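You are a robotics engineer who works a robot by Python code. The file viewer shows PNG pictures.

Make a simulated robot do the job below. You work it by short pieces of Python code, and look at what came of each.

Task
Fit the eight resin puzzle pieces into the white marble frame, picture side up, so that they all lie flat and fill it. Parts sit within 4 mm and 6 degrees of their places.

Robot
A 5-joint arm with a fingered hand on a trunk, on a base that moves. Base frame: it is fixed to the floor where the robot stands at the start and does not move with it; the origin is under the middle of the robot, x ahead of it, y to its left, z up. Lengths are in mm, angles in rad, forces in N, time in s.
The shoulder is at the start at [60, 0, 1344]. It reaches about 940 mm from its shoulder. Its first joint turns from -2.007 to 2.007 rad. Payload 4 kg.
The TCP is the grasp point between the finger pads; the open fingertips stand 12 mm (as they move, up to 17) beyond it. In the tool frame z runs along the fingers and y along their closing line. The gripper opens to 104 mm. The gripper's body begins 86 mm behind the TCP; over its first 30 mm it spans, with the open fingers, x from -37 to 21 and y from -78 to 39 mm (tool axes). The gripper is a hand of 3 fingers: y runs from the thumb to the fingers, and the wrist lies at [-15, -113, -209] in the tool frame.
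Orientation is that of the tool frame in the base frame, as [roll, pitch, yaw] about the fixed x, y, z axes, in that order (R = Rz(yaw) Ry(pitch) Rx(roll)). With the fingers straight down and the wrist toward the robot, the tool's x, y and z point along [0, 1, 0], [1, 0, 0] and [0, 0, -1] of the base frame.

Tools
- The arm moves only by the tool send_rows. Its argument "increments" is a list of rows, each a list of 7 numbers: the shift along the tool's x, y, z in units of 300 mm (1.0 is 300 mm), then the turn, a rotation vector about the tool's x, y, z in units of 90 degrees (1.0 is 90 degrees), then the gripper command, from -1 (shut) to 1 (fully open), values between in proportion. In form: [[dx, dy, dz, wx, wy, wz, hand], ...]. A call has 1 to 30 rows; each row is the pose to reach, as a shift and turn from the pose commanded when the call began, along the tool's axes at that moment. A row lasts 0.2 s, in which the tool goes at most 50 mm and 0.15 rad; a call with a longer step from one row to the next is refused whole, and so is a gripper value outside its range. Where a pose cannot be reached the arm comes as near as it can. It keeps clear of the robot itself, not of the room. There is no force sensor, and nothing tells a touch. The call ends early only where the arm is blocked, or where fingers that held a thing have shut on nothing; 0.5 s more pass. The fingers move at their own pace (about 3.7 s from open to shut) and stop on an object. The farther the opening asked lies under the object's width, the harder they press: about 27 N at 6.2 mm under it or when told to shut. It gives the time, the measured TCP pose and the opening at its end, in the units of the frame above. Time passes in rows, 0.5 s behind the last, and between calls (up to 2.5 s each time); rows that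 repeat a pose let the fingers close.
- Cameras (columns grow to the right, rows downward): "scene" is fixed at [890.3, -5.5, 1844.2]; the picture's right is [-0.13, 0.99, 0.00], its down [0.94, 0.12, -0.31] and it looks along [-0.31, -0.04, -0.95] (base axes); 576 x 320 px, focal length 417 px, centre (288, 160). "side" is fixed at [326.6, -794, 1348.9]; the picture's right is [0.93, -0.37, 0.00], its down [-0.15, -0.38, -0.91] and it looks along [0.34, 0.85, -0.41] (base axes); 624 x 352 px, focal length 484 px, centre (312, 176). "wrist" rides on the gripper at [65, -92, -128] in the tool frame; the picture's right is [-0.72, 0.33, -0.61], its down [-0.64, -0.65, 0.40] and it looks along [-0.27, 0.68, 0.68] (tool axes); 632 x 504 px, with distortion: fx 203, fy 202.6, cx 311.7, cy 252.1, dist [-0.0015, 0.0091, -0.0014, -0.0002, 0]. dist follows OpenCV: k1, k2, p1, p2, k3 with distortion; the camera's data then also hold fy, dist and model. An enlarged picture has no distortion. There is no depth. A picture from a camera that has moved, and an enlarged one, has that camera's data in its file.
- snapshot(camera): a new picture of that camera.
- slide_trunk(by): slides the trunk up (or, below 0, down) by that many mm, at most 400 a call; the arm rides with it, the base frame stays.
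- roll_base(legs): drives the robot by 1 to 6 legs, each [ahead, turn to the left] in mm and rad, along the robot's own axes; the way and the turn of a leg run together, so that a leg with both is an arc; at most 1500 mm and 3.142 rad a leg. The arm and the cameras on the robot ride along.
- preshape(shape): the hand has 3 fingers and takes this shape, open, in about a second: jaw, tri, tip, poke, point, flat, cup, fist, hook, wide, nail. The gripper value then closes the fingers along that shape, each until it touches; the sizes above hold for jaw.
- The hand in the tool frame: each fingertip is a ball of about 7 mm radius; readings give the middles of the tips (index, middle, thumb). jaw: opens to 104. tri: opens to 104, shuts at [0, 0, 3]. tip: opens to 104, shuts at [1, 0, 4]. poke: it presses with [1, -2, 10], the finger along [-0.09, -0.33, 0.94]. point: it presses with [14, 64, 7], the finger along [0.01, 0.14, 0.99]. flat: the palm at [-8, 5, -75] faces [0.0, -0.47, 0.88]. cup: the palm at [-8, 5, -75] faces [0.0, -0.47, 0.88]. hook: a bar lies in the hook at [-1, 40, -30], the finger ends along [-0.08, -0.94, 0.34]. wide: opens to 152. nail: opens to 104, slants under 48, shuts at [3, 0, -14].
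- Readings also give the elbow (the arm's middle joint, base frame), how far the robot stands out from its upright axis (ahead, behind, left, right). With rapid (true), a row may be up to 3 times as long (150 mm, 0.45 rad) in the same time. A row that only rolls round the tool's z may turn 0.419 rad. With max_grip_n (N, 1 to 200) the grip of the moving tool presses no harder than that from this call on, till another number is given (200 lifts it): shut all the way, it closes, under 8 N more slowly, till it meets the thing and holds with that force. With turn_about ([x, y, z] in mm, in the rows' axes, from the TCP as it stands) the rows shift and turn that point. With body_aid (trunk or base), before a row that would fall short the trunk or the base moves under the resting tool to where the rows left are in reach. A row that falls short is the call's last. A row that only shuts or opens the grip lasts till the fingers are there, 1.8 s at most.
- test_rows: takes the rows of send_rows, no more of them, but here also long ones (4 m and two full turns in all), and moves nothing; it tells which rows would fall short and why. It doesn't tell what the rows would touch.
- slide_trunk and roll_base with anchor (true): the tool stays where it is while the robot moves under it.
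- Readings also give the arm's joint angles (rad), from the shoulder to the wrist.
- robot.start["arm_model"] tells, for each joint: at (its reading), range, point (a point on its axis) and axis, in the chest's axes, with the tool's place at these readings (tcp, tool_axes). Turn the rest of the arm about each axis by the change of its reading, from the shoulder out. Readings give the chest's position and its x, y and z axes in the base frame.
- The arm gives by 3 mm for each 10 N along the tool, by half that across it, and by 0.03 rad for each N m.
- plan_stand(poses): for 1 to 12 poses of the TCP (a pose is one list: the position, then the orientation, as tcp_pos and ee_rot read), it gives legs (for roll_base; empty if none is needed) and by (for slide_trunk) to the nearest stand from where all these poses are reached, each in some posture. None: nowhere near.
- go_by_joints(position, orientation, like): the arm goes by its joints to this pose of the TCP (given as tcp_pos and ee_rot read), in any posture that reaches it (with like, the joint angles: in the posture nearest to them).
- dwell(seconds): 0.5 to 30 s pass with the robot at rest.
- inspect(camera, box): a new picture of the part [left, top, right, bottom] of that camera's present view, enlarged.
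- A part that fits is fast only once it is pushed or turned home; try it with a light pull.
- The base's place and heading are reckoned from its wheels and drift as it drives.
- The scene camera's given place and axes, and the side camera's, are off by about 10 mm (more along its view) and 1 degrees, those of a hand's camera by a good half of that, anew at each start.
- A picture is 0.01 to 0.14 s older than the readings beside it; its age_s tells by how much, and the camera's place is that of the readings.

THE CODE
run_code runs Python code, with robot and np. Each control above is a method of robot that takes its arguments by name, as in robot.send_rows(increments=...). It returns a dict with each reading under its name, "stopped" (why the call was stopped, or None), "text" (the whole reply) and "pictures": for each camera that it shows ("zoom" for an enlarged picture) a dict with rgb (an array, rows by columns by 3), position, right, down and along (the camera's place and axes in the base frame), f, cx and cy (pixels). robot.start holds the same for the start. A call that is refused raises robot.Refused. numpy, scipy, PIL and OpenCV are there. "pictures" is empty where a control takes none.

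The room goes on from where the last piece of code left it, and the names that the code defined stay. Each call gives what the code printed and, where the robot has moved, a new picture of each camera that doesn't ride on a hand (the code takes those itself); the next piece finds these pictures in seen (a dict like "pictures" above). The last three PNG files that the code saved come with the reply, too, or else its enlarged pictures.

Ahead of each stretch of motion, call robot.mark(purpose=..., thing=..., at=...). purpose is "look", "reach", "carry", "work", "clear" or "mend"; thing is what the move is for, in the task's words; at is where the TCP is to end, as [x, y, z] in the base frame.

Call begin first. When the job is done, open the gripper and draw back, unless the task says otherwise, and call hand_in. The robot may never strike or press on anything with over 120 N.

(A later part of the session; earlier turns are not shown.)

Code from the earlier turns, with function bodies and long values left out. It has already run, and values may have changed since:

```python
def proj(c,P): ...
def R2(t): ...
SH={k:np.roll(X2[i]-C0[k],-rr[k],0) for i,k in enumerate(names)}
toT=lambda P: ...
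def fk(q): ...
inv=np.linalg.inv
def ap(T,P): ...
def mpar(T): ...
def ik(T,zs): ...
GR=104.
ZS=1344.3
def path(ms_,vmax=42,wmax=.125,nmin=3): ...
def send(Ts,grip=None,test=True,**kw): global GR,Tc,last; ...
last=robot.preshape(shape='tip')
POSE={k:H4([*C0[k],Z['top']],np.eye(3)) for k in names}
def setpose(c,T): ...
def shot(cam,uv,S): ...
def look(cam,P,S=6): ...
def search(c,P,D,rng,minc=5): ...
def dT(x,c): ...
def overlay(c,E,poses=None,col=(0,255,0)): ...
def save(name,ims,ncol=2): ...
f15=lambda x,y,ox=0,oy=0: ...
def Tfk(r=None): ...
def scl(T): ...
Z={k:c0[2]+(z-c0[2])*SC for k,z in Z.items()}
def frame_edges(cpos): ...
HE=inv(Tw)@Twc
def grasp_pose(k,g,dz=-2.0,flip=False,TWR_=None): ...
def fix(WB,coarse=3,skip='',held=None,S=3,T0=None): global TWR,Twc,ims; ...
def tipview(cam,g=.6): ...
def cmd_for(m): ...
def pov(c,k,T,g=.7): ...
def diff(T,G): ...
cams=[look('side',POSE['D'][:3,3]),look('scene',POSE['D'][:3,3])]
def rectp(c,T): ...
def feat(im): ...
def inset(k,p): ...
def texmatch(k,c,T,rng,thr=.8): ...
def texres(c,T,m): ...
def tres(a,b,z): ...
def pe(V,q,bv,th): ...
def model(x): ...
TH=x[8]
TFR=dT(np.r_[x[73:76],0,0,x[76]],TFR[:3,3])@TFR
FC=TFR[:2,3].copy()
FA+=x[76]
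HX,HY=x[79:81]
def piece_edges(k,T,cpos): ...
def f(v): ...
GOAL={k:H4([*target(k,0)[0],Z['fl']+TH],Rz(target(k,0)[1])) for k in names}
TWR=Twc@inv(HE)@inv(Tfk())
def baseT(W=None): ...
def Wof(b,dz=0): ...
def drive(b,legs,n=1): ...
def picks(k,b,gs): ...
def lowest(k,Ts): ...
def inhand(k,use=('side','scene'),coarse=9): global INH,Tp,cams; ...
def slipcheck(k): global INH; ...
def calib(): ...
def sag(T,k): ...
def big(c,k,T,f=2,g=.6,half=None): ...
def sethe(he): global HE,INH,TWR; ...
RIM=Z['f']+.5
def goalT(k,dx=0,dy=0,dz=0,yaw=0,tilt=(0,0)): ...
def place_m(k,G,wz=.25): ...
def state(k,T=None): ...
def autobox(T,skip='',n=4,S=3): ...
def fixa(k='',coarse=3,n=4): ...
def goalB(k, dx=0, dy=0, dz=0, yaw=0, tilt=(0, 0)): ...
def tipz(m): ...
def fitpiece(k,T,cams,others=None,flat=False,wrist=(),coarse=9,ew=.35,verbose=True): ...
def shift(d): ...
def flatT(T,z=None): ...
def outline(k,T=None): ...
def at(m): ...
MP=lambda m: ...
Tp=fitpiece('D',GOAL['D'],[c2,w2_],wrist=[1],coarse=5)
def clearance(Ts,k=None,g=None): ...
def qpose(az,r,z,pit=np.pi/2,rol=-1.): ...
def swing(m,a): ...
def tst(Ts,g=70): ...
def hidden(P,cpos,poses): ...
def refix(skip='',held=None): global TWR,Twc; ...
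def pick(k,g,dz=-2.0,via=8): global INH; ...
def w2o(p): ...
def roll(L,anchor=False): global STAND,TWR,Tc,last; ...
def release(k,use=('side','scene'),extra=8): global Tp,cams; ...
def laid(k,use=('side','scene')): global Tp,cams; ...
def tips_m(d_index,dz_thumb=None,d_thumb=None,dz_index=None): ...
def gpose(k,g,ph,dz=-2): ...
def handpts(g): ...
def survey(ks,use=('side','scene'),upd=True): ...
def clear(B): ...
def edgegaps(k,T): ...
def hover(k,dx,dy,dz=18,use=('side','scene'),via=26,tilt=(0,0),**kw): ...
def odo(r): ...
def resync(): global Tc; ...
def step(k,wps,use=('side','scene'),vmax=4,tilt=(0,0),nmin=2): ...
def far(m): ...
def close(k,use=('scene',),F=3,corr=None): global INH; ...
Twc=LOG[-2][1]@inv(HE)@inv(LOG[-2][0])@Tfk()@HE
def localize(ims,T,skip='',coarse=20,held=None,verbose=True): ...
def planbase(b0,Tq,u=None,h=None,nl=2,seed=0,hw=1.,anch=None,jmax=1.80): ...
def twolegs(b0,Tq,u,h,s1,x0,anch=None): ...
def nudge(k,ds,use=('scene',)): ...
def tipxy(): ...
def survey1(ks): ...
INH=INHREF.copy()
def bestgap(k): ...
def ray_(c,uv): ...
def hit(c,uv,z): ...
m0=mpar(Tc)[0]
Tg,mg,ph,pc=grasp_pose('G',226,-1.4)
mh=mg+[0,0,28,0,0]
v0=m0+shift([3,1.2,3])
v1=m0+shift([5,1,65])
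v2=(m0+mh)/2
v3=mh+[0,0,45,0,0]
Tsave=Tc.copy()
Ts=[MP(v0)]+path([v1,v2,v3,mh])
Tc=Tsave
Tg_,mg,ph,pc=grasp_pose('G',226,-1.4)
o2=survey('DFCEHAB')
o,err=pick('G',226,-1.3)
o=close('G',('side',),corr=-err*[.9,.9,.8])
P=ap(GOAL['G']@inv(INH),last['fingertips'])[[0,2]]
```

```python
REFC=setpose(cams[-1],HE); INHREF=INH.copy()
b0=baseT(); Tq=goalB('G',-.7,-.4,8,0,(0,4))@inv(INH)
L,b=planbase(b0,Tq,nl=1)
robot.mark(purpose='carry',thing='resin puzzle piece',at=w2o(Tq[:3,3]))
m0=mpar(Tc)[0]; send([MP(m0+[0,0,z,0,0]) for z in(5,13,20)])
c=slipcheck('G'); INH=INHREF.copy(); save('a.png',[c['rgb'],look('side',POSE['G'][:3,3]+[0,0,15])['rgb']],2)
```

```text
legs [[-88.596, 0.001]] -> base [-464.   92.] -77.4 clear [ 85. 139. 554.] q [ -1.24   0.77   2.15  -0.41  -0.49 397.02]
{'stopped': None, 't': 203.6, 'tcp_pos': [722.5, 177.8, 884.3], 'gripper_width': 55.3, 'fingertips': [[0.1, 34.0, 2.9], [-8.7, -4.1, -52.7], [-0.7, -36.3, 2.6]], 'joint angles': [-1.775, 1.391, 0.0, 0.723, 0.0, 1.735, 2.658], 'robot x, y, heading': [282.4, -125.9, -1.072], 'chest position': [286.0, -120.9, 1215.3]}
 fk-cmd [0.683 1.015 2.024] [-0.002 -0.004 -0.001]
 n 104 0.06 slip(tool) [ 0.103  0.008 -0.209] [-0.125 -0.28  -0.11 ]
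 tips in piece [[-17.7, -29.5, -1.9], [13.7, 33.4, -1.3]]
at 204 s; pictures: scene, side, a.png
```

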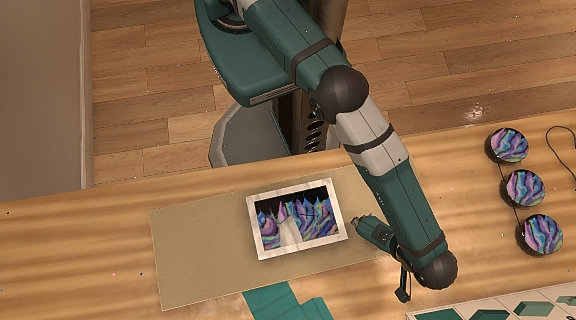

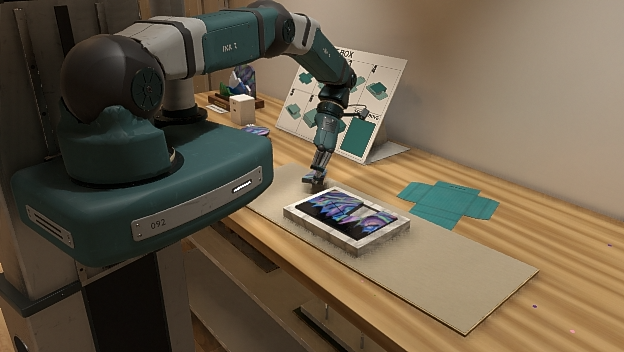

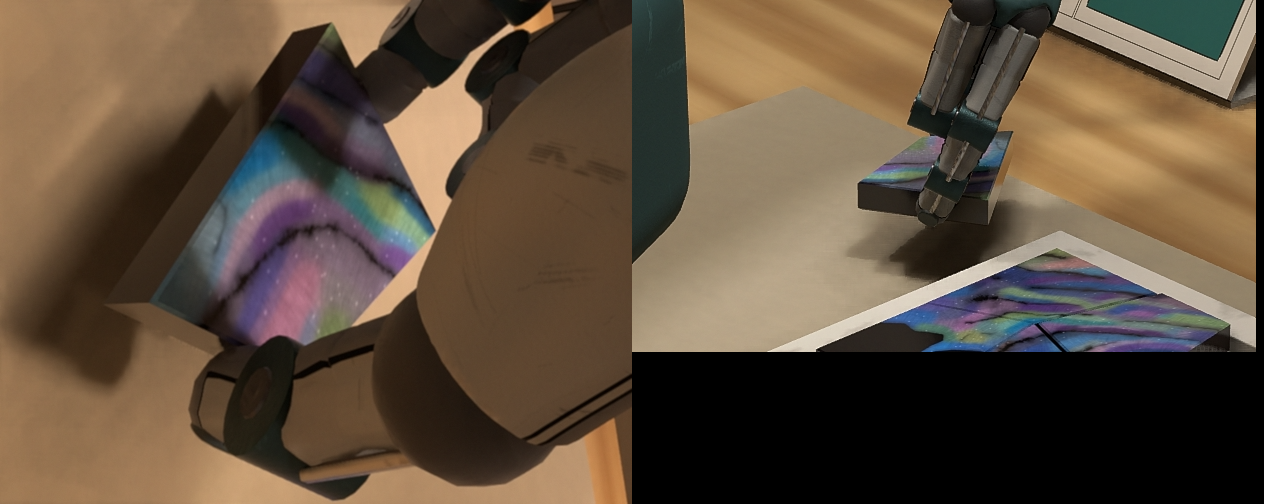

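```python
L,b=planbase(b0,Tq,h=-90,nl=1,hw=10)
p=Tfk()[:3,3]; dzW=ap(TWR,p)[2]-p[2]
mq=mpar(inv(Wof(b,dzW))@Tq)[0]; m0=mpar(Tc)[0]; print(m0,mq)
mh=mq+[0,0,30,0,0]
v1=m0+[0,0,42,0,0]; v2=(m0+mh)/2; v2[2]=940; v3=mh+[0,0,14,0,0]
Ts=path([v1,v2,v3,mh]); print(len(Ts)); clearance(Ts,'G',g=56)
print([ik(T,ZS).round(2).tolist() for T in Ts[::4]+Ts[-1:]])
print([((ap(TWR,T[:3,3])[:2]-FC)@R2(FA)).round().tolist() for T in Ts[::4]+Ts[-1:]]); print([round(T[2,3]) for T in Ts])
print([np.r_[toT((TWR@T@HE)[:2,3]),(TWR@T@HE)[2,3]].round().tolist() for T in Ts[::3]+Ts[-1:]])
```

```text
legs [[-88.999, -0.219]] -> base [-454.   93.] -90.0 clear [ 85. 138. 554.] q [ -1.46   0.77   2.13  -0.4   -0.49 400.38]
[-53.122 526.87  881.126   2.275   2.662] [115.576 488.143 884.143   0.936  -0.492]
28
 lowest over laid pieces [5, 17, 23, 25, 27, 27, 28, 28, 29, 29, 29, 29, 30, 30, 31, 30, 30, 29, 29, 29, 30, 30, 31, 31, 32, 31, 29, 24]
[[-1.77, 1.34, 0.79, 1.71, 2.64, 669.58], [-1.7, 1.06, 1.2, 1.37, 2.17, 614.13], [-1.62, 0.91, 1.46, 1.05, 1.66, 565.92], [-1.56, 0.81, 1.65, 0.75, 1.15, 525.09], [-1.52, 0.73, 1.81, 0.46, 0.66, 487.6], [-1.49, 0.67, 1.96, 0.17, 0.19, 449.27], [-1.47, 0.65, 2.1, -0.16, -0.28, 409.07], [-1.46, 0.68, 2.16, -0.34, -0.49, 392.43]]
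[[70.0, 166.0], [68.0, 140.0], [66.0, 112.0], [64.0, 85.0], [62.0, 58.0], [60.0, 32.0], [58.0, 6.0], [57.0, -5.0]]
[894, 908, 917, 923, 927, 929, 931, 932, 934, 935, 935, 936, 936, 936, 937, 936, 936, 936, 935, 934, 933, 932, 931, 929, 927, 923, 919, 914]
[[195.0, 168.0, 998.0], [190.0, 153.0, 1034.0], [176.0, 141.0, 1056.0], [155.0, 133.0, 1075.0], [124.0, 126.0, 1091.0], [85.0, 117.0, 1099.0], [41.0, 104.0, 1097.0], [-3.0, 86.0, 1083.0], [-43.0, 62.0, 1057.0], [-64.0, 44.0, 1027.0], [-64.0, 44.0, 1027.0]]
at 204 s; pictures: none, as the robot has not moved
```

```python
send(Ts)
o=fixa('G',coarse=6,n=3); o2=inhand('G',('side','scene'),coarse=3); state('G'); save('a.png',o+o2,3)
Tq=goalB('G',-.7,-.4,8,0,(0,4))@inv(INH); print(baseT()); L,b=planbase(baseT(),Tq,h=-90,nl=1,hw=10)
```

```text
{'stopped': None, 't': 209.6, 'tcp_pos': [769.1, 11.7, 915.9], 'gripper_width': 55.3, 'fingertips': [[0.1, 34.0, 2.9], [-8.7, -4.1, -52.7], [-0.7, -36.3, 2.6]], 'joint angles': [-1.463, 0.677, 0.0, 2.162, 0.0, -0.332, -0.492], 'robot x, y, heading': [282.4, -125.9, -1.072], 'chest position': [285.9, -121.1, 1215.3]}
 fk-cmd [0.632 0.523 1.71 ] [0.001 0.    0.001]
 coarse [0. 0. 0.] 0.0
 coarse [0. 1. 0.] 0.0
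 localize n 657 med 0.6 inl 0.65
 loc tex 842 med 0.07 moved [-0.132 -0.209  0.182]
 vision-pred [ 0.641 -0.743 -1.718] [0.004 0.004 0.   ]
 fit G edges [102, 103, 122] tex [35, 35, 80] med [0.42, 0.15] sd [0.03 0.02 0.02] [0.1  0.07 0.07]
 slip(tool) [-0.024  0.171 -0.062] [-0.384 -0.103  0.181]
 tips in piece [[-17.4, -29.4, -2.0], [13.8, 33.6, -1.0]] [-5.979 -6.891]
 now d(frame axes) [25.72  16.963 38.691] deg [-0.219  4.044 12.395]
 corners(BL,TL,TR,BR) [[22.6, 7.8, 41.6], [18.8, 22.2, 36.9], [30.1, 23.5, 36.6], [29.3, 12.3, 40.3]]
 tips xy [[89.2, 6.6], [25.9, -23.4]] tip bottoms over floor [39.5 44.2]
[-443.632    4.353   -1.352]
legs [[-89.89, -0.219]] -> base [-453.   94.] -90.0 clear [ 84. 137. 553.] q [ -1.46   0.77   2.13  -0.39  -0.49 400.97]
at 210 s; pictures: scene, side, a.png
```

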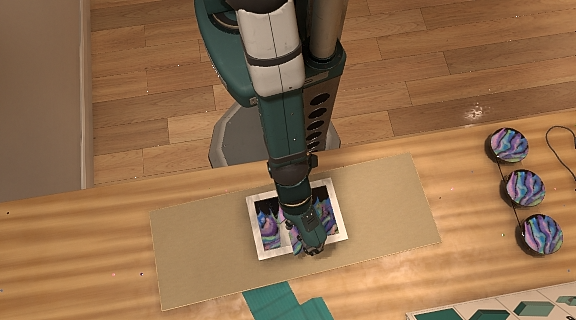

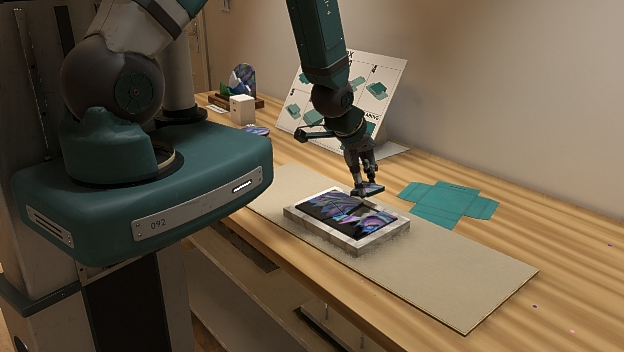

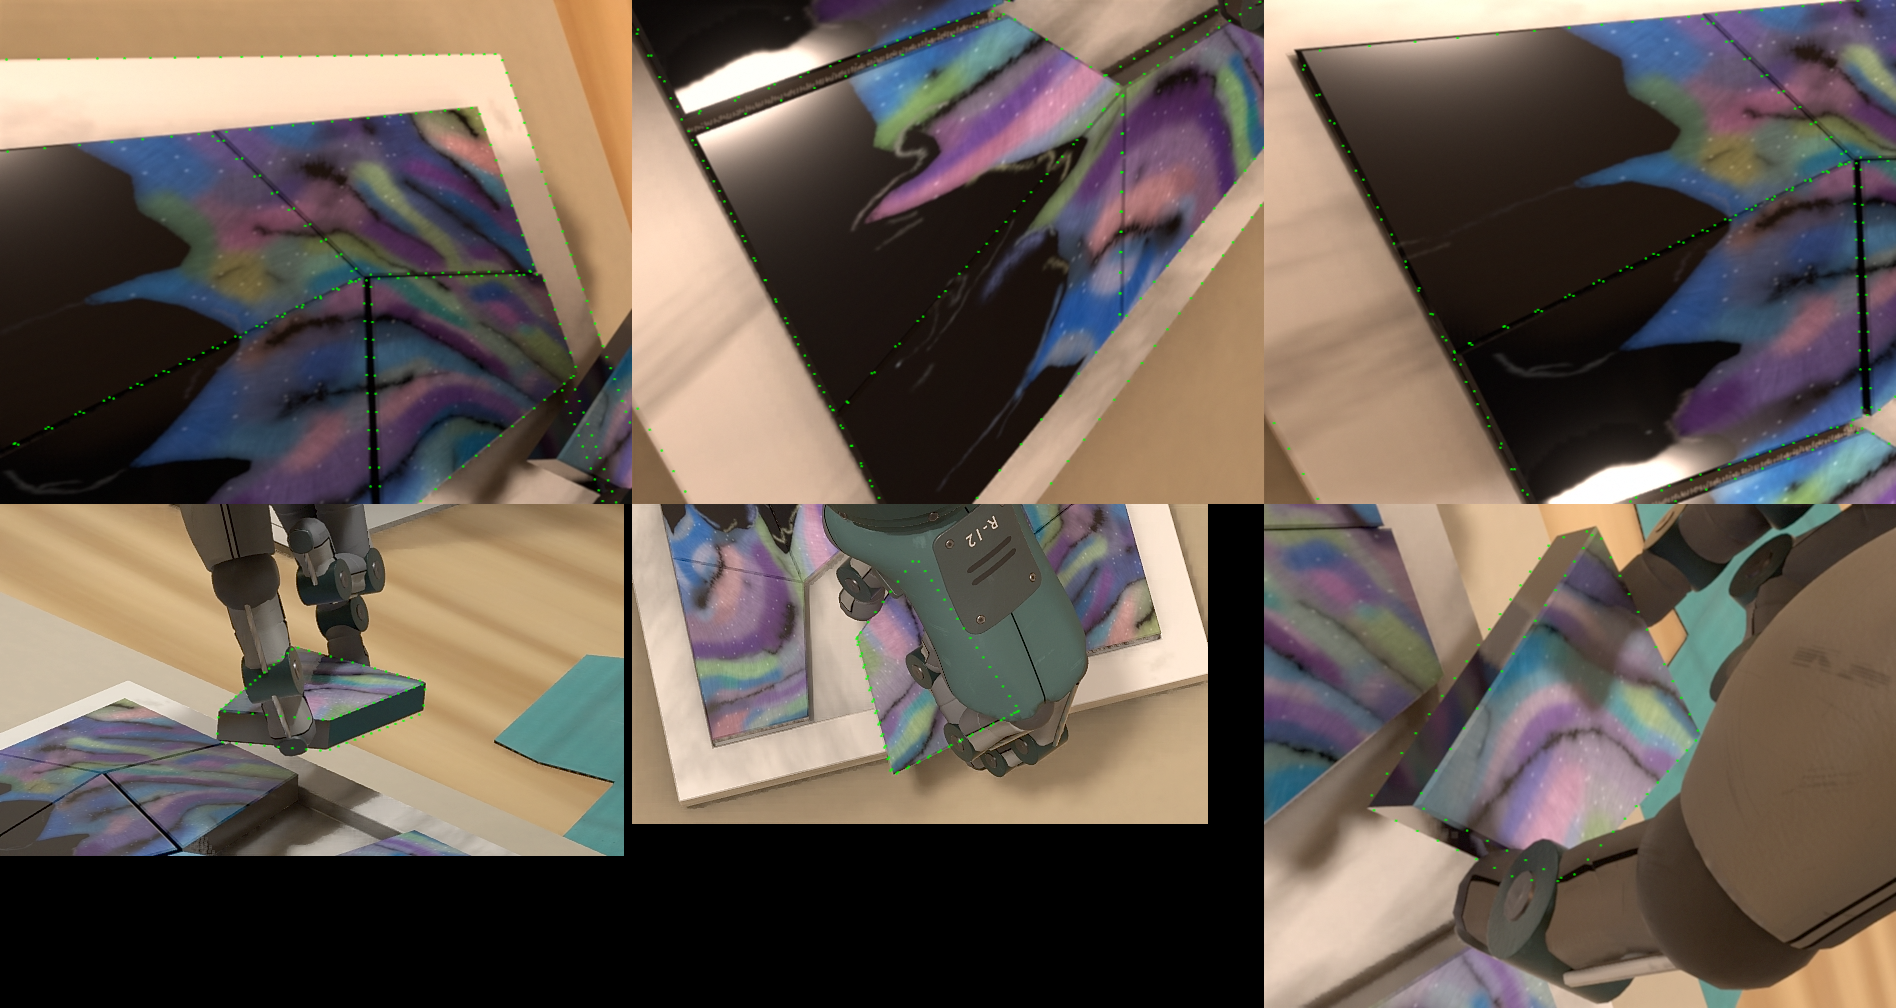

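```python
roll(L)
o=fixa('G',coarse=26,n=3); o=fixa('G',n=3); print(baseT()); o2=inhand('G',('side','scene'),coarse=3); state('G'); save('a.png',o+o2,3)
m=place_m('G',goalB('G',-.7,-.4,7,0,(0,4))); print(m-mpar(Tfk())[0],tipz(m))
```

```text
{'stopped': None, 't': 211.0, 'tcp_pos': [752.0, -15.3, 915.8], 'gripper_width': 55.3, 'fingertips': [[0.1, 34.0, 2.9], [-8.7, -4.1, -52.7], [-0.7, -36.3, 2.6]], 'joint angles': [-1.463, 0.677, 0.0, 2.164, 0.0, -0.33, -0.49], 'robot x, y, heading': [250.7, -36.5, -1.286], 'chest position': [251.3, -39.6, 1217.0]}
 planned [-453.434   93.526   -1.571] odometry [-454.151   92.266   -1.57 ]
 coarse [-2.  2.  0.] 0.0
 coarse [ 0. -1.  0.] 0.0
 localize n 657 med 0.47 inl 0.73
 loc tex 897 med 0.08 moved [ 0.213 -0.053  0.033]
 vision-pred [ 2.036 -1.059  1.194] [-0.001  0.004 -0.002]
 loc tex 748 med 0.08 moved [ 0.158 -0.108  0.109]
 vision-pred [ 0.009 -0.017  0.002] [ 0.  0. -0.]
[-452.296   91.543   -1.572]
 fit G edges [104, 79, 119] tex [54, 21, 77] med [0.45, 0.15] sd [0.03 0.02 0.02] [0.07 0.06 0.07]
 slip(tool) [0.012 0.033 0.016] [ 0.056 -0.066 -0.08 ]
 tips in piece [[-17.4, -29.4, -1.9], [13.9, 33.6, -1.0]] [-5.956 -6.916]
 now d(frame axes) [ 0.813 -3.109 39.145] deg [ 0.073  4.095 -0.219]
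 corners(BL,TL,TR,BR) [[0.1, -2.9, 42.1], [-0.0, -3.2, 37.2], [-0.2, -3.2, 37.1], [-0.1, -3.0, 40.8]]
 tips xy [[66.2, -20.7], [-2.2, -36.1]] tip bottoms over floor [40.  44.7]
 plan d(frame axes) [ 0.141 -0.42   7.003] deg [0.094 3.984 0.   ] q [ -1.47   0.77   2.14  -0.4   -0.49 399.18]
[ -2.629  -0.719 -32.146  -0.002   0.002] [ 7.879 12.462]
at 211 s; pictures: scene, side, a.png
```

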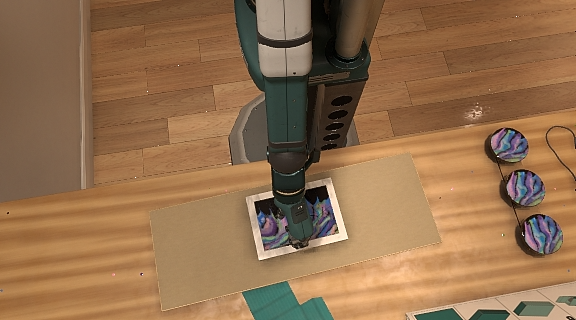

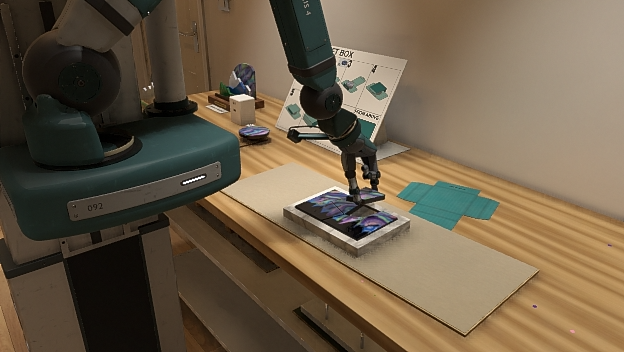

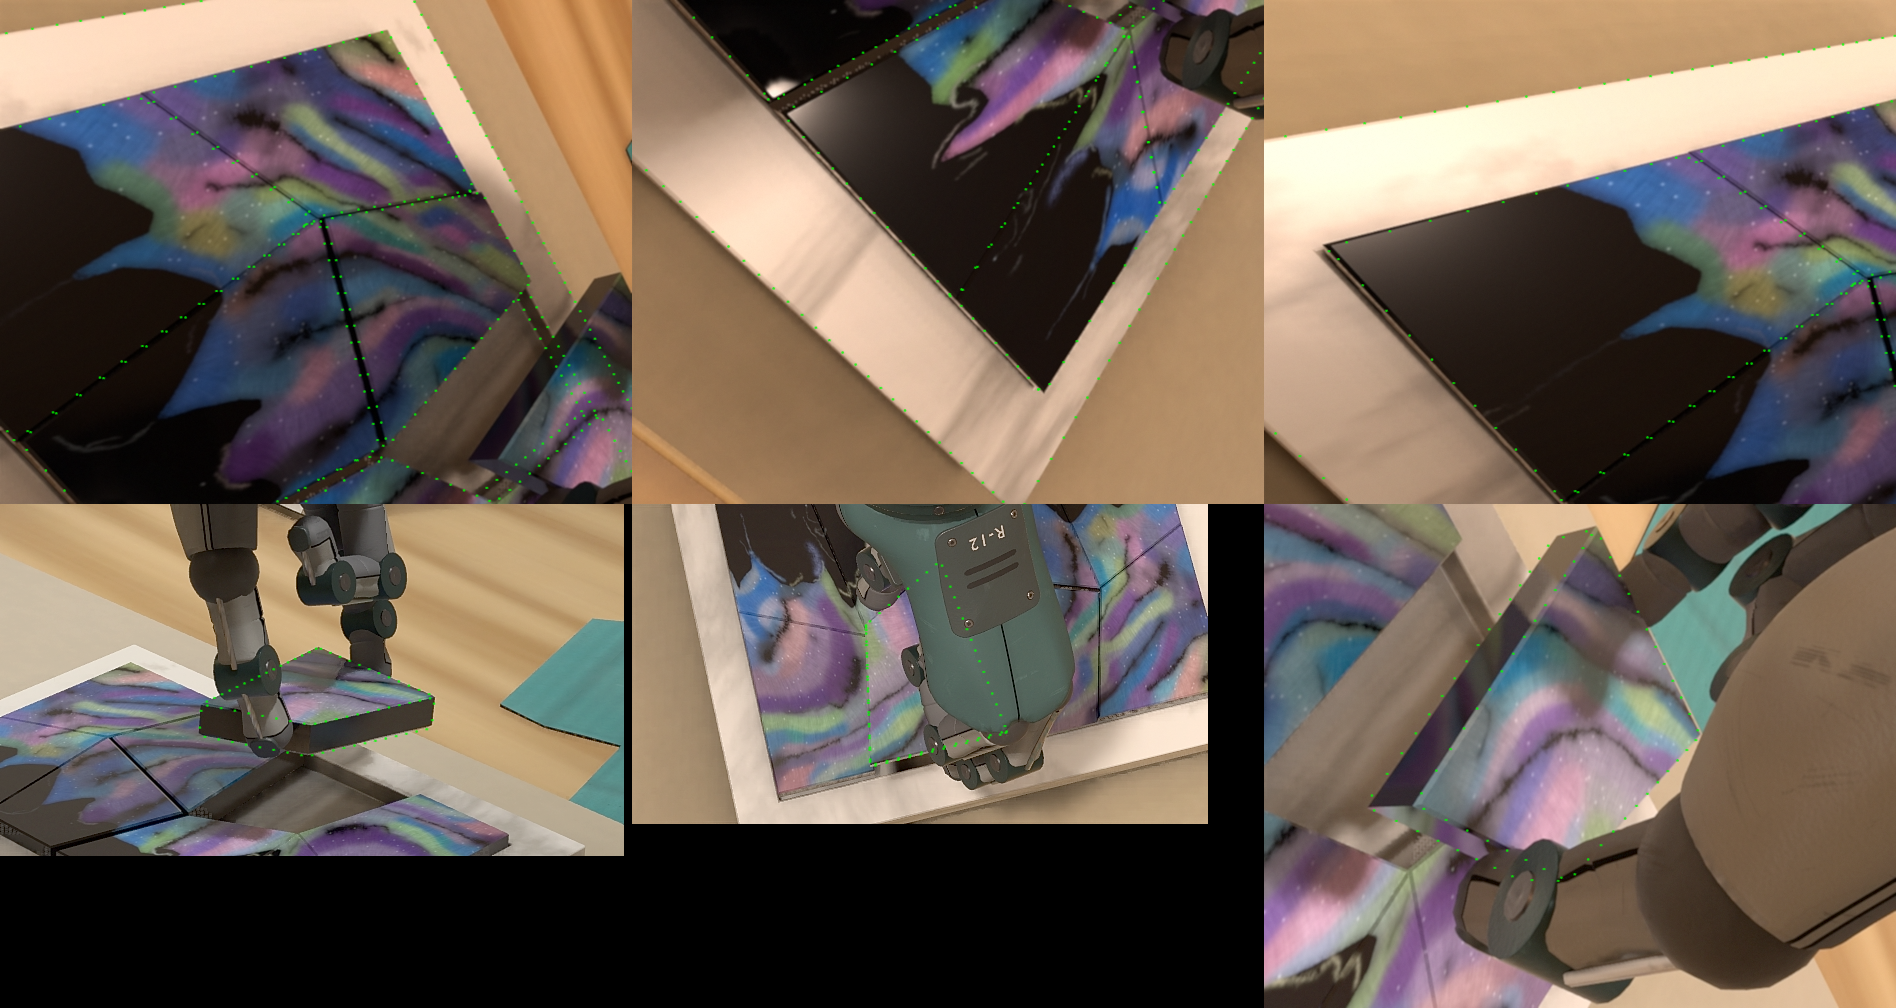

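```python
hover('G',-.9,-.35,dz=17,via=10,tilt=(0,4),vmax=14)
```

```text
plan d(frame axes) [-0.059 -0.37  17.003] deg [0.095 3.984 0.   ] q [ -1.47   0.74   2.15  -0.38  -0.49 396.08]
 lowest over laid pieces [21, 12, 5, 2]
{'stopped': None, 't': 212.1, 'tcp_pos': [749.0, -12.8, 894.2], 'gripper_width': 55.3, 'fingertips': [[0.1, 34.0, 2.9], [-8.7, -4.1, -52.7], [-0.7, -36.3, 2.6]], 'joint angles': [-1.468, 0.738, 0.0, 2.15, 0.0, -0.379, -0.487], 'robot x, y, heading': [250.7, -36.6, -1.286], 'chest position': [249.9, -40.2, 1215.8]}
 fk-cmd [ 0.421 -0.602  1.913] [0.004 0.004 0.003]
 loc tex 688 med 0.08 moved [-0.109 -0.049  0.142]
 vision-pred [-0.214 -1.288 -0.459] [ 0.001  0.002 -0.002]
d(frame axes) [-0.346 -1.546 17.469] deg [ 0.235  4.065 -0.166]
 fit G edges [92, 81, 126] tex [51, 22, 78] med [0.44, 0.12] sd [0.03 0.02 0.02] [0.07 0.06 0.07]
 slip(tool) [ 0.003 -0.005 -0.034] [-0.042 -0.012 -0.025]
 tips in piece [[-17.4, -29.4, -1.9], [13.9, 33.6, -1.1]] [-5.965 -6.912]
 now d(frame axes) [-0.35  -1.534 17.501] deg [ 0.232  4.03  -0.13 ]
 corners(BL,TL,TR,BR) [[-1.1, -1.4, 20.4], [-1.2, -1.5, 15.7], [-1.3, -1.5, 15.4], [-1.2, -1.4, 19.1]]
 tips xy [[65.0, -19.1], [-3.4, -34.6]] tip bottoms over floor [18.3 23. ]
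{'L:A': [2.2, 2.5], 'T:wall': [2.3, 1.9], 'R:B': [-0.1, 0.4], 'B:C': [0.9, 1.0]}
at 212 s; pictures: scene, side, a.png
```

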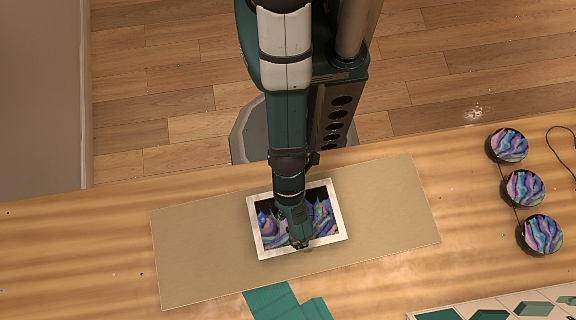

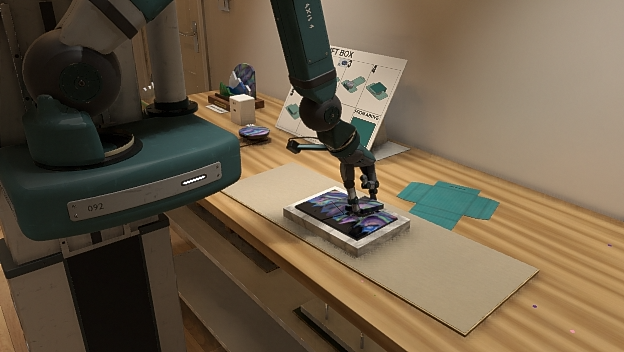

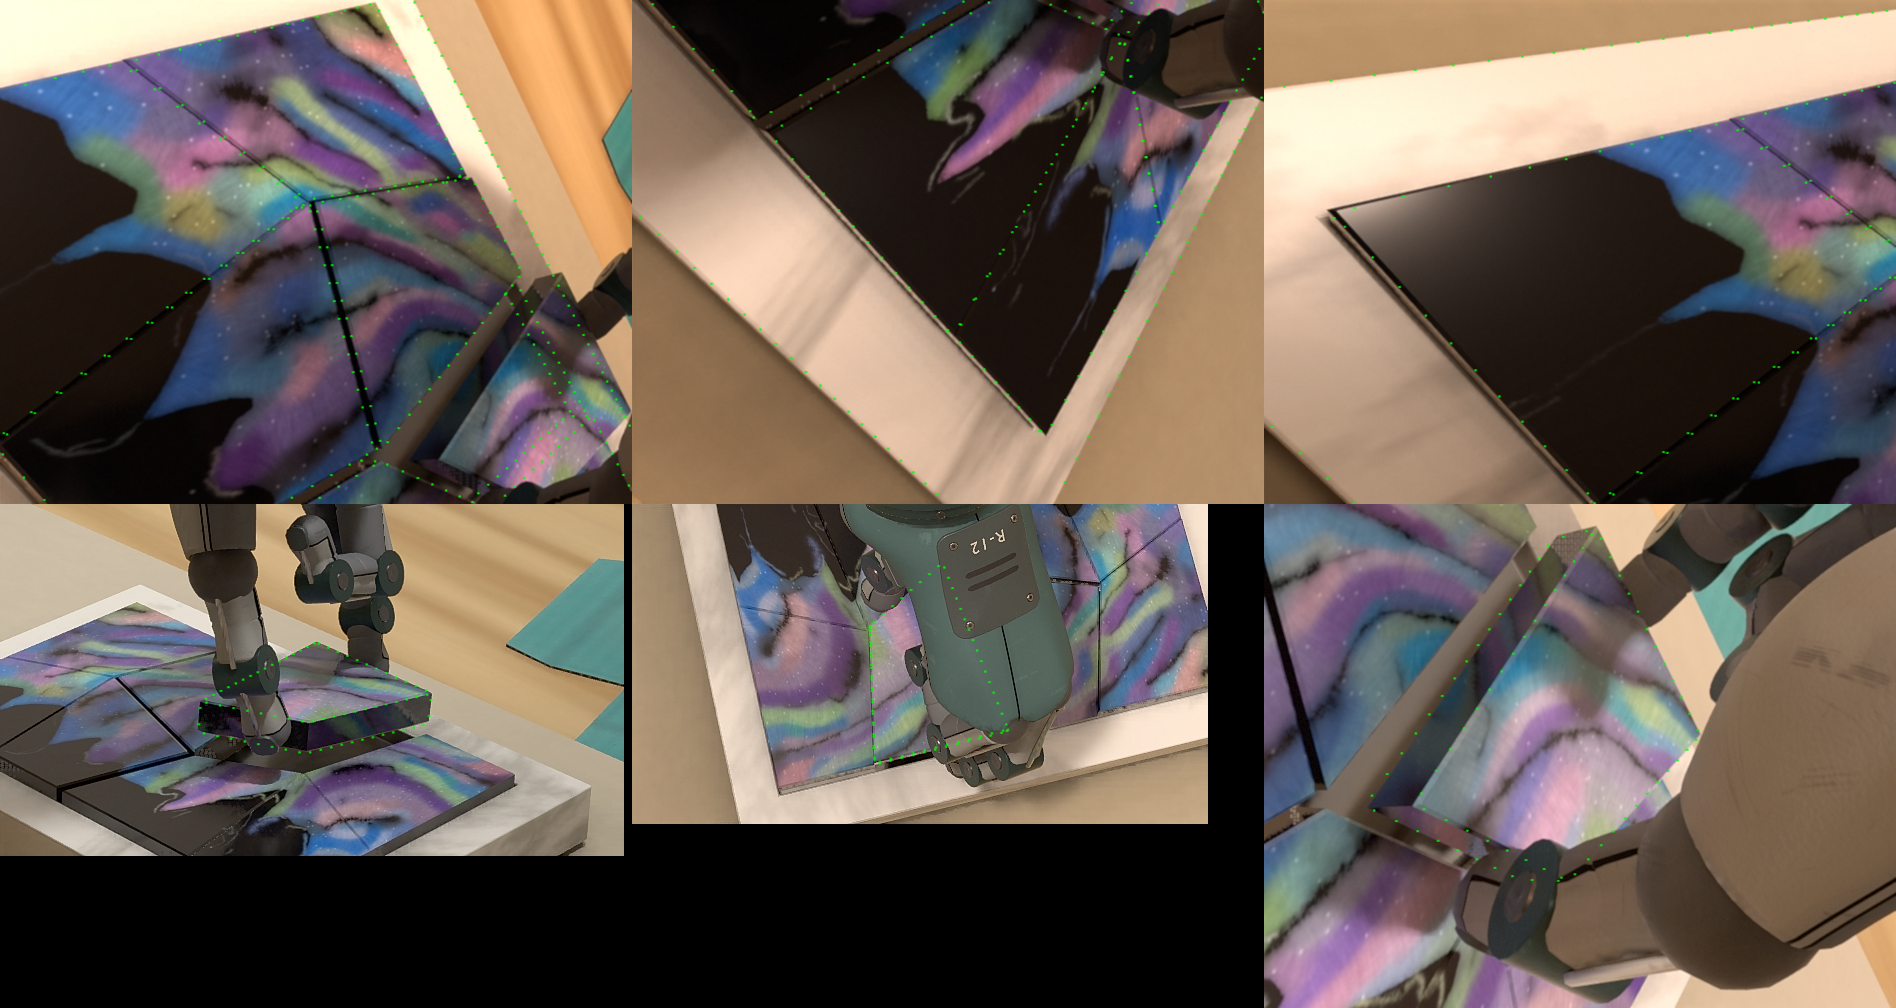

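```python
nudge('G',[[0,1.2,-1.2],[0,1.2,-2.5]],use=('side','scene'))
```

```text
{'stopped': None, 't': 212.8, 'tcp_pos': [749.1, -11.1, 890.5], 'gripper_width': 55.3, 'fingertips': [[0.1, 34.0, 2.9], [-8.7, -4.1, -52.7], [-0.7, -36.3, 2.6]], 'joint angles': [-1.47, 0.747, 0.0, 2.149, 0.0, -0.386, -0.485], 'robot x, y, heading': [250.7, -36.6, -1.286], 'chest position': [249.8, -40.2, 1215.8]}
 fk-cmd [ 0.477 -1.287  1.   ] [0.005 0.006 0.005]
 loc tex 569 med 0.08 moved [-0.044  0.231  0.12 ]
 vision-pred [-0.005  0.559 -0.061] [ 0.    -0.001  0.001]
d(frame axes) [-0.85   0.184 14.032] deg [ 0.3    4.047 -0.074]
 fit G edges [94, 80, 112] tex [53, 21, 78] med [0.47, 0.11] sd [0.03 0.02 0.02] [0.07 0.06 0.07]
 slip(tool) [ 0.02  -0.016 -0.034] [ 0.014  0.002 -0.008]
 tips in piece [[-17.5, -29.4, -2.0], [13.8, 33.6, -1.1]] [-5.987 -6.903]
 now d(frame axes) [-0.869  0.208 14.061] deg [ 0.298  4.063 -0.07 ]
 corners(BL,TL,TR,BR) [[-1.6, 0.3, 17.0], [-1.8, 0.2, 12.3], [-1.8, 0.2, 12.0], [-1.7, 0.3, 15.6]]
 tips xy [[64.5, -17.3], [-3.8, -32.9]] tip bottoms over floor [14.8 19.5]
{'L:A': [0.4, 0.7], 'T:wall': [2.9, 2.4], 'R:B': [1.6, 2.0], 'B:C': [1.3, 1.3]}
at 213 s; pictures: scene, side, a.png
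```

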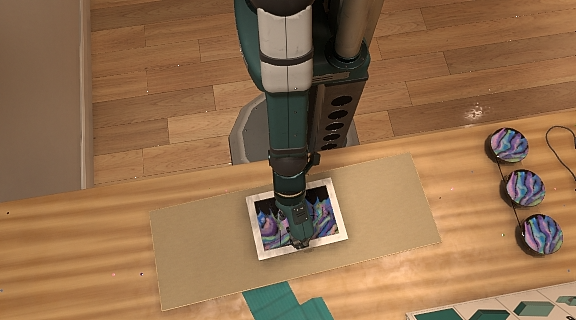

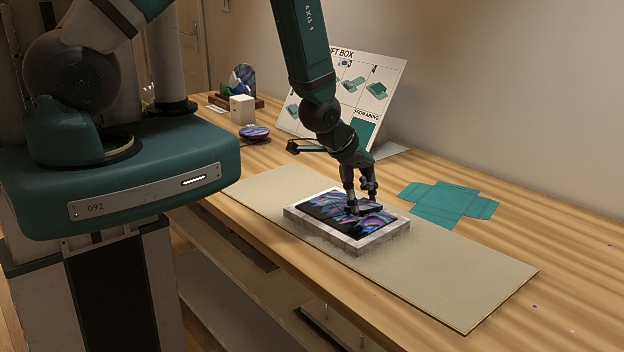

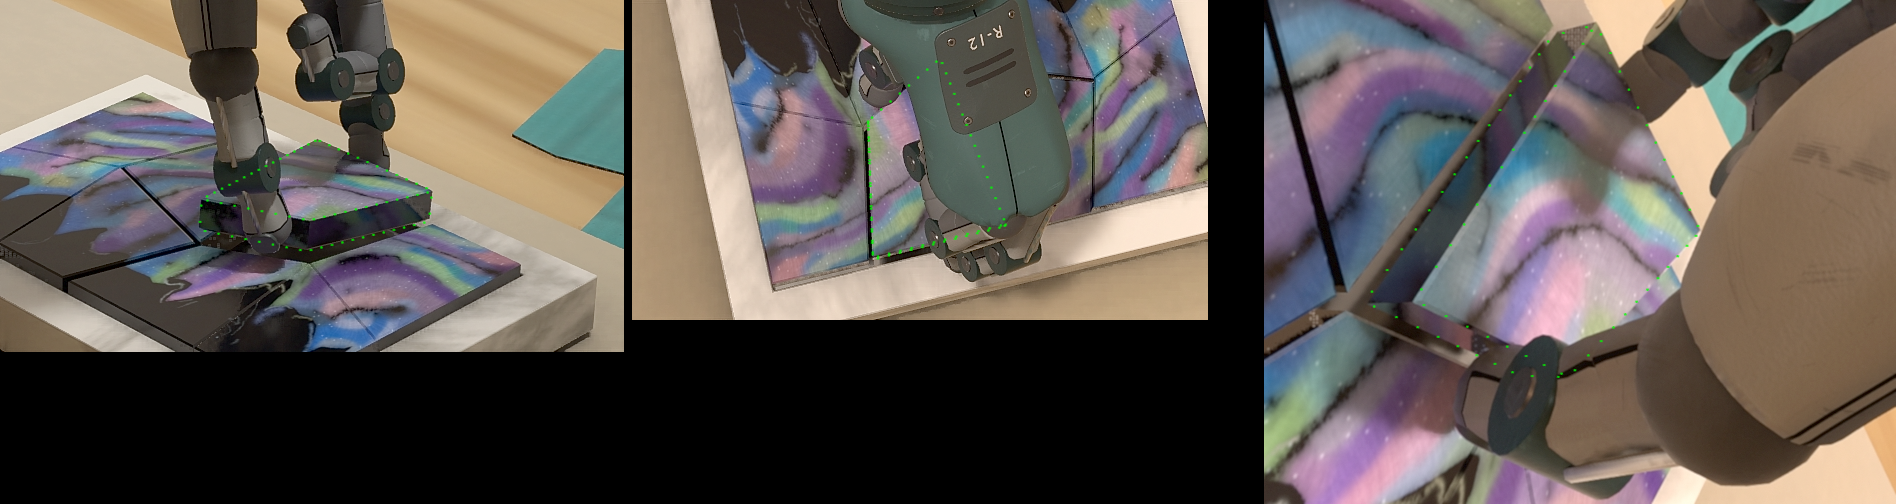

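```python
nudge('G',[[.4,-.45,-2.3],[.5,-.45,-4.8],[.5,-.45,-7.0]],use=('side','scene'))
```

```text
{'stopped': None, 't': 213.7, 'tcp_pos': [749.4, -10.8, 885.9], 'gripper_width': 54.9, 'fingertips': [[0.1, 34.0, 2.9], [-8.7, -4.1, -52.7], [-0.7, -36.3, 2.6]], 'joint angles': [-1.47, 0.766, 0.0, 2.138, 0.0, -0.396, -0.483], 'robot x, y, heading': [250.7, -36.6, -1.286], 'chest position': [249.6, -40.2, 1215.9]}
 fk-cmd [0.169 0.083 2.298] [0.003 0.006 0.006]
 loc tex 571 med 0.08 moved [-0.03   0.152  0.097]
 vision-pred [-0.042 -0.06   0.035] [ 0.001 -0.002  0.002]
d(frame axes) [ 0.97  -0.071  8.387] deg [ 0.363  3.794 -0.07 ]
 fit G edges [79, 77, 98] tex [51, 22, 74] med [0.52, 0.22] sd [0.03 0.02 0.02] [0.07 0.06 0.07]
 slip(tool) [ 0.02  -0.345 -0.363] [-0.128 -0.154  0.044]
 tips in piece [[-17.7, -29.6, -2.4], [13.6, 33.3, -1.4]] [-6.341 -6.609]
 now d(frame axes) [ 0.631 -0.023  8.753] deg [ 0.241  3.629 -0.071]
 corners(BL,TL,TR,BR) [[-0.0, 0.1, 11.4], [-0.2, -0.0, 7.1], [-0.2, -0.0, 6.9], [-0.1, 0.1, 10.2]]
 tips xy [[66.3, -17.6], [-2.0, -33.2]] tip bottoms over floor [ 9.3 13.6]
{'L:A': [0.9, 1.2], 'T:wall': [1.3, 0.8], 'R:B': [1.6, 2.0], 'B:C': [2.5, 2.6]}
at 214 s; pictures: scene, side, a.png
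```

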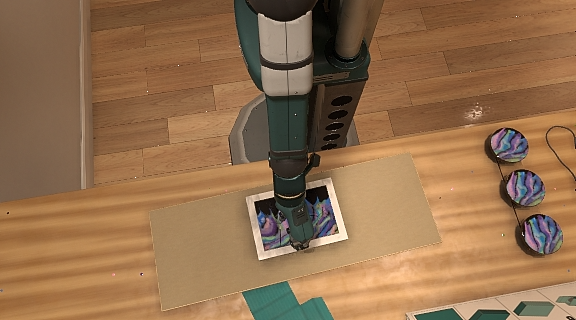

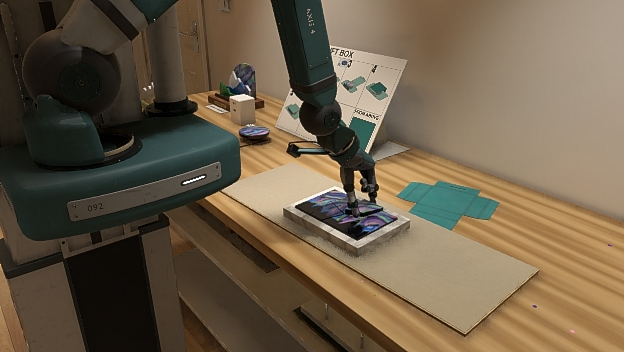

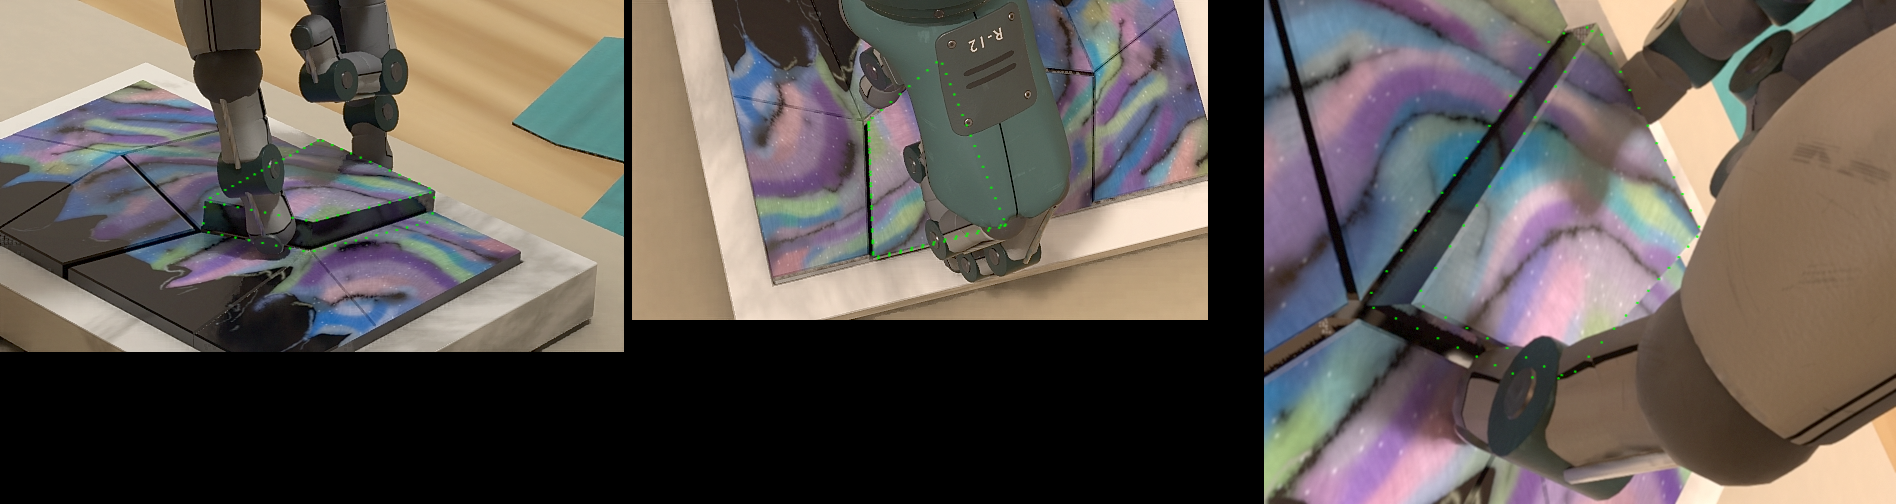

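```python
nudge('G',[[-.3,0,-1.1]],use=('side','scene'))
```

```text
{'stopped': None, 't': 214.2, 'tcp_pos': [749.5, -10.7, 885.8], 'gripper_width': 55.1, 'fingertips': [[-0.1, 34.4, 3.4], [-8.7, -4.1, -52.7], [-0.7, -36.3, 2.6]], 'joint angles': [-1.47, 0.766, 0.0, 2.136, 0.0, -0.396, -0.483], 'robot x, y, heading': [250.7, -36.6, -1.286], 'chest position': [249.4, -40.2, 1215.9]}
 fk-cmd [0.257 1.47  3.856] [0.001 0.005 0.007]
 loc tex 571 med 0.08 moved [-0.029  0.163  0.085]
 vision-pred [-1.085 -0.145 -0.511] [ 0.     0.001 -0.   ]
d(frame axes) [0.649 0.045 8.696] deg [ 0.262  3.576 -0.076]
 fit G edges [77, 78, 97] tex [50, 22, 75] med [0.52, 0.28] sd [0.03 0.02 0.02] [0.08 0.07 0.08]
 slip(tool) [-0.052 -0.031 -0.08 ] [-0.038 -0.141 -0.093]
 tips in piece [[-18.2, -29.8, -2.9], [13.6, 33.2, -1.5]] [-6.827 -6.56 ]
 now d(frame axes) [0.631 0.012 8.79 ] deg [0.131 3.537 0.029]
 corners(BL,TL,TR,BR) [[-0.0, 0.0, 11.3], [-0.2, 0.1, 7.2], [-0.2, 0.1, 7.0], [-0.1, 0.0, 10.2]]
 tips xy [[66.8, -17.8], [-2.0, -33.1]] tip bottoms over floor [ 8.9 13.5]
{'L:A': [0.9, 1.1], 'T:wall': [1.3, 0.7], 'R:B': [1.7, 2.0], 'B:C': [2.6, 2.6]}
at 214 s; pictures: scene, side, a.png
```

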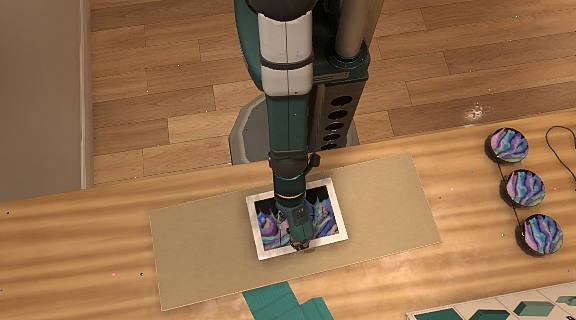

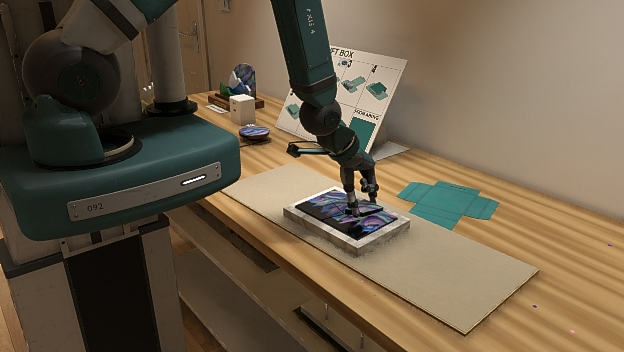

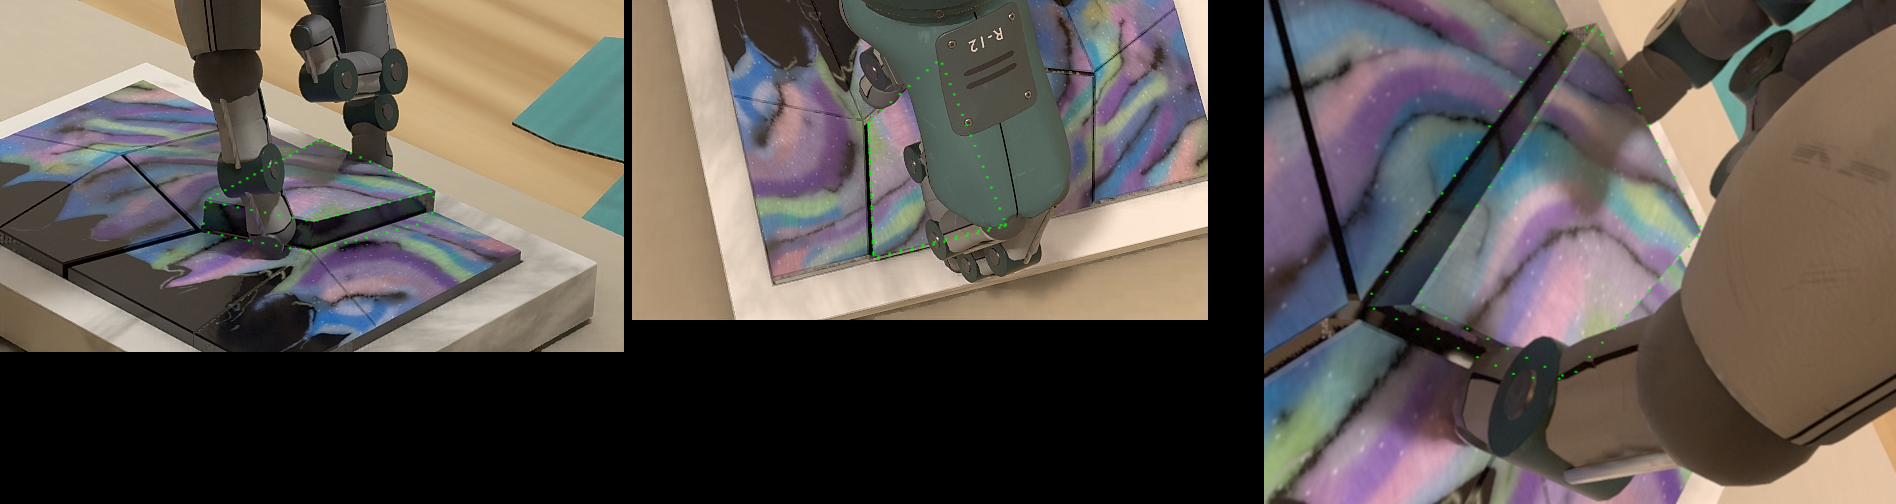

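```python
import cv2
V=ap(Tp,np.c_[SH['G'],np.full(4,-TH)])
def crop(c,P,r=40,s=6,g=.6,pts=None):
    uv=proj(c,P); x0,y0=int(uv[0])-r,int(uv[1])-r; im=np.pad(c['rgb'],((200,200),(200,200),(0,0)))[y0+200:y0+200+2*r,x0+200:x0+200+2*r]
    im=cv2.resize((255*(im/255)**g).astype(np.uint8),None,fx=s,fy=s,interpolation=cv2.INTER_CUBIC)
    for Pp,col in (pts or []):
        for q in Pp:
            u=(proj(c,q)-[x0,y0])*s; cv2.circle(im,(int(u[0]),int(u[1])),1,col,-1)
    return im
print(RIM, Z['f']-Z['fl'], TFR[2,3])
wall=np.array([np.r_[FC+R2(FA)@[HX,y],Z['f']] for y in np.arange(-70,20,1.5)])
far=np.array([V[1]+(V[2]-V[1])*s for s in np.linspace(0,1,36)]); fart=far+Tp[:3,2]*TH
pts=[(wall,(255,0,0)),(far,(0,255,0)),(fart,(255,255,0))]
cs=look('scene',V[2]); cd=look('side',V[2]); cw=setpose(shot('wrist',proj(setpose(shot('wrist',(316,252),1),Twc),V[1]),6),Twc)
save('a.png',[crop(cs,V[2]),crop(cd,V[2]),crop(cw,V[1],60,4),crop(cs,V[2],pts=pts),crop(cd,V[2],pts=pts),crop(cw,V[1],60,4,pts=pts)],3)
```

```text
869.6328451886807 6.710953796759895 869.1328451886807
at 214 s; pictures: a.png
```

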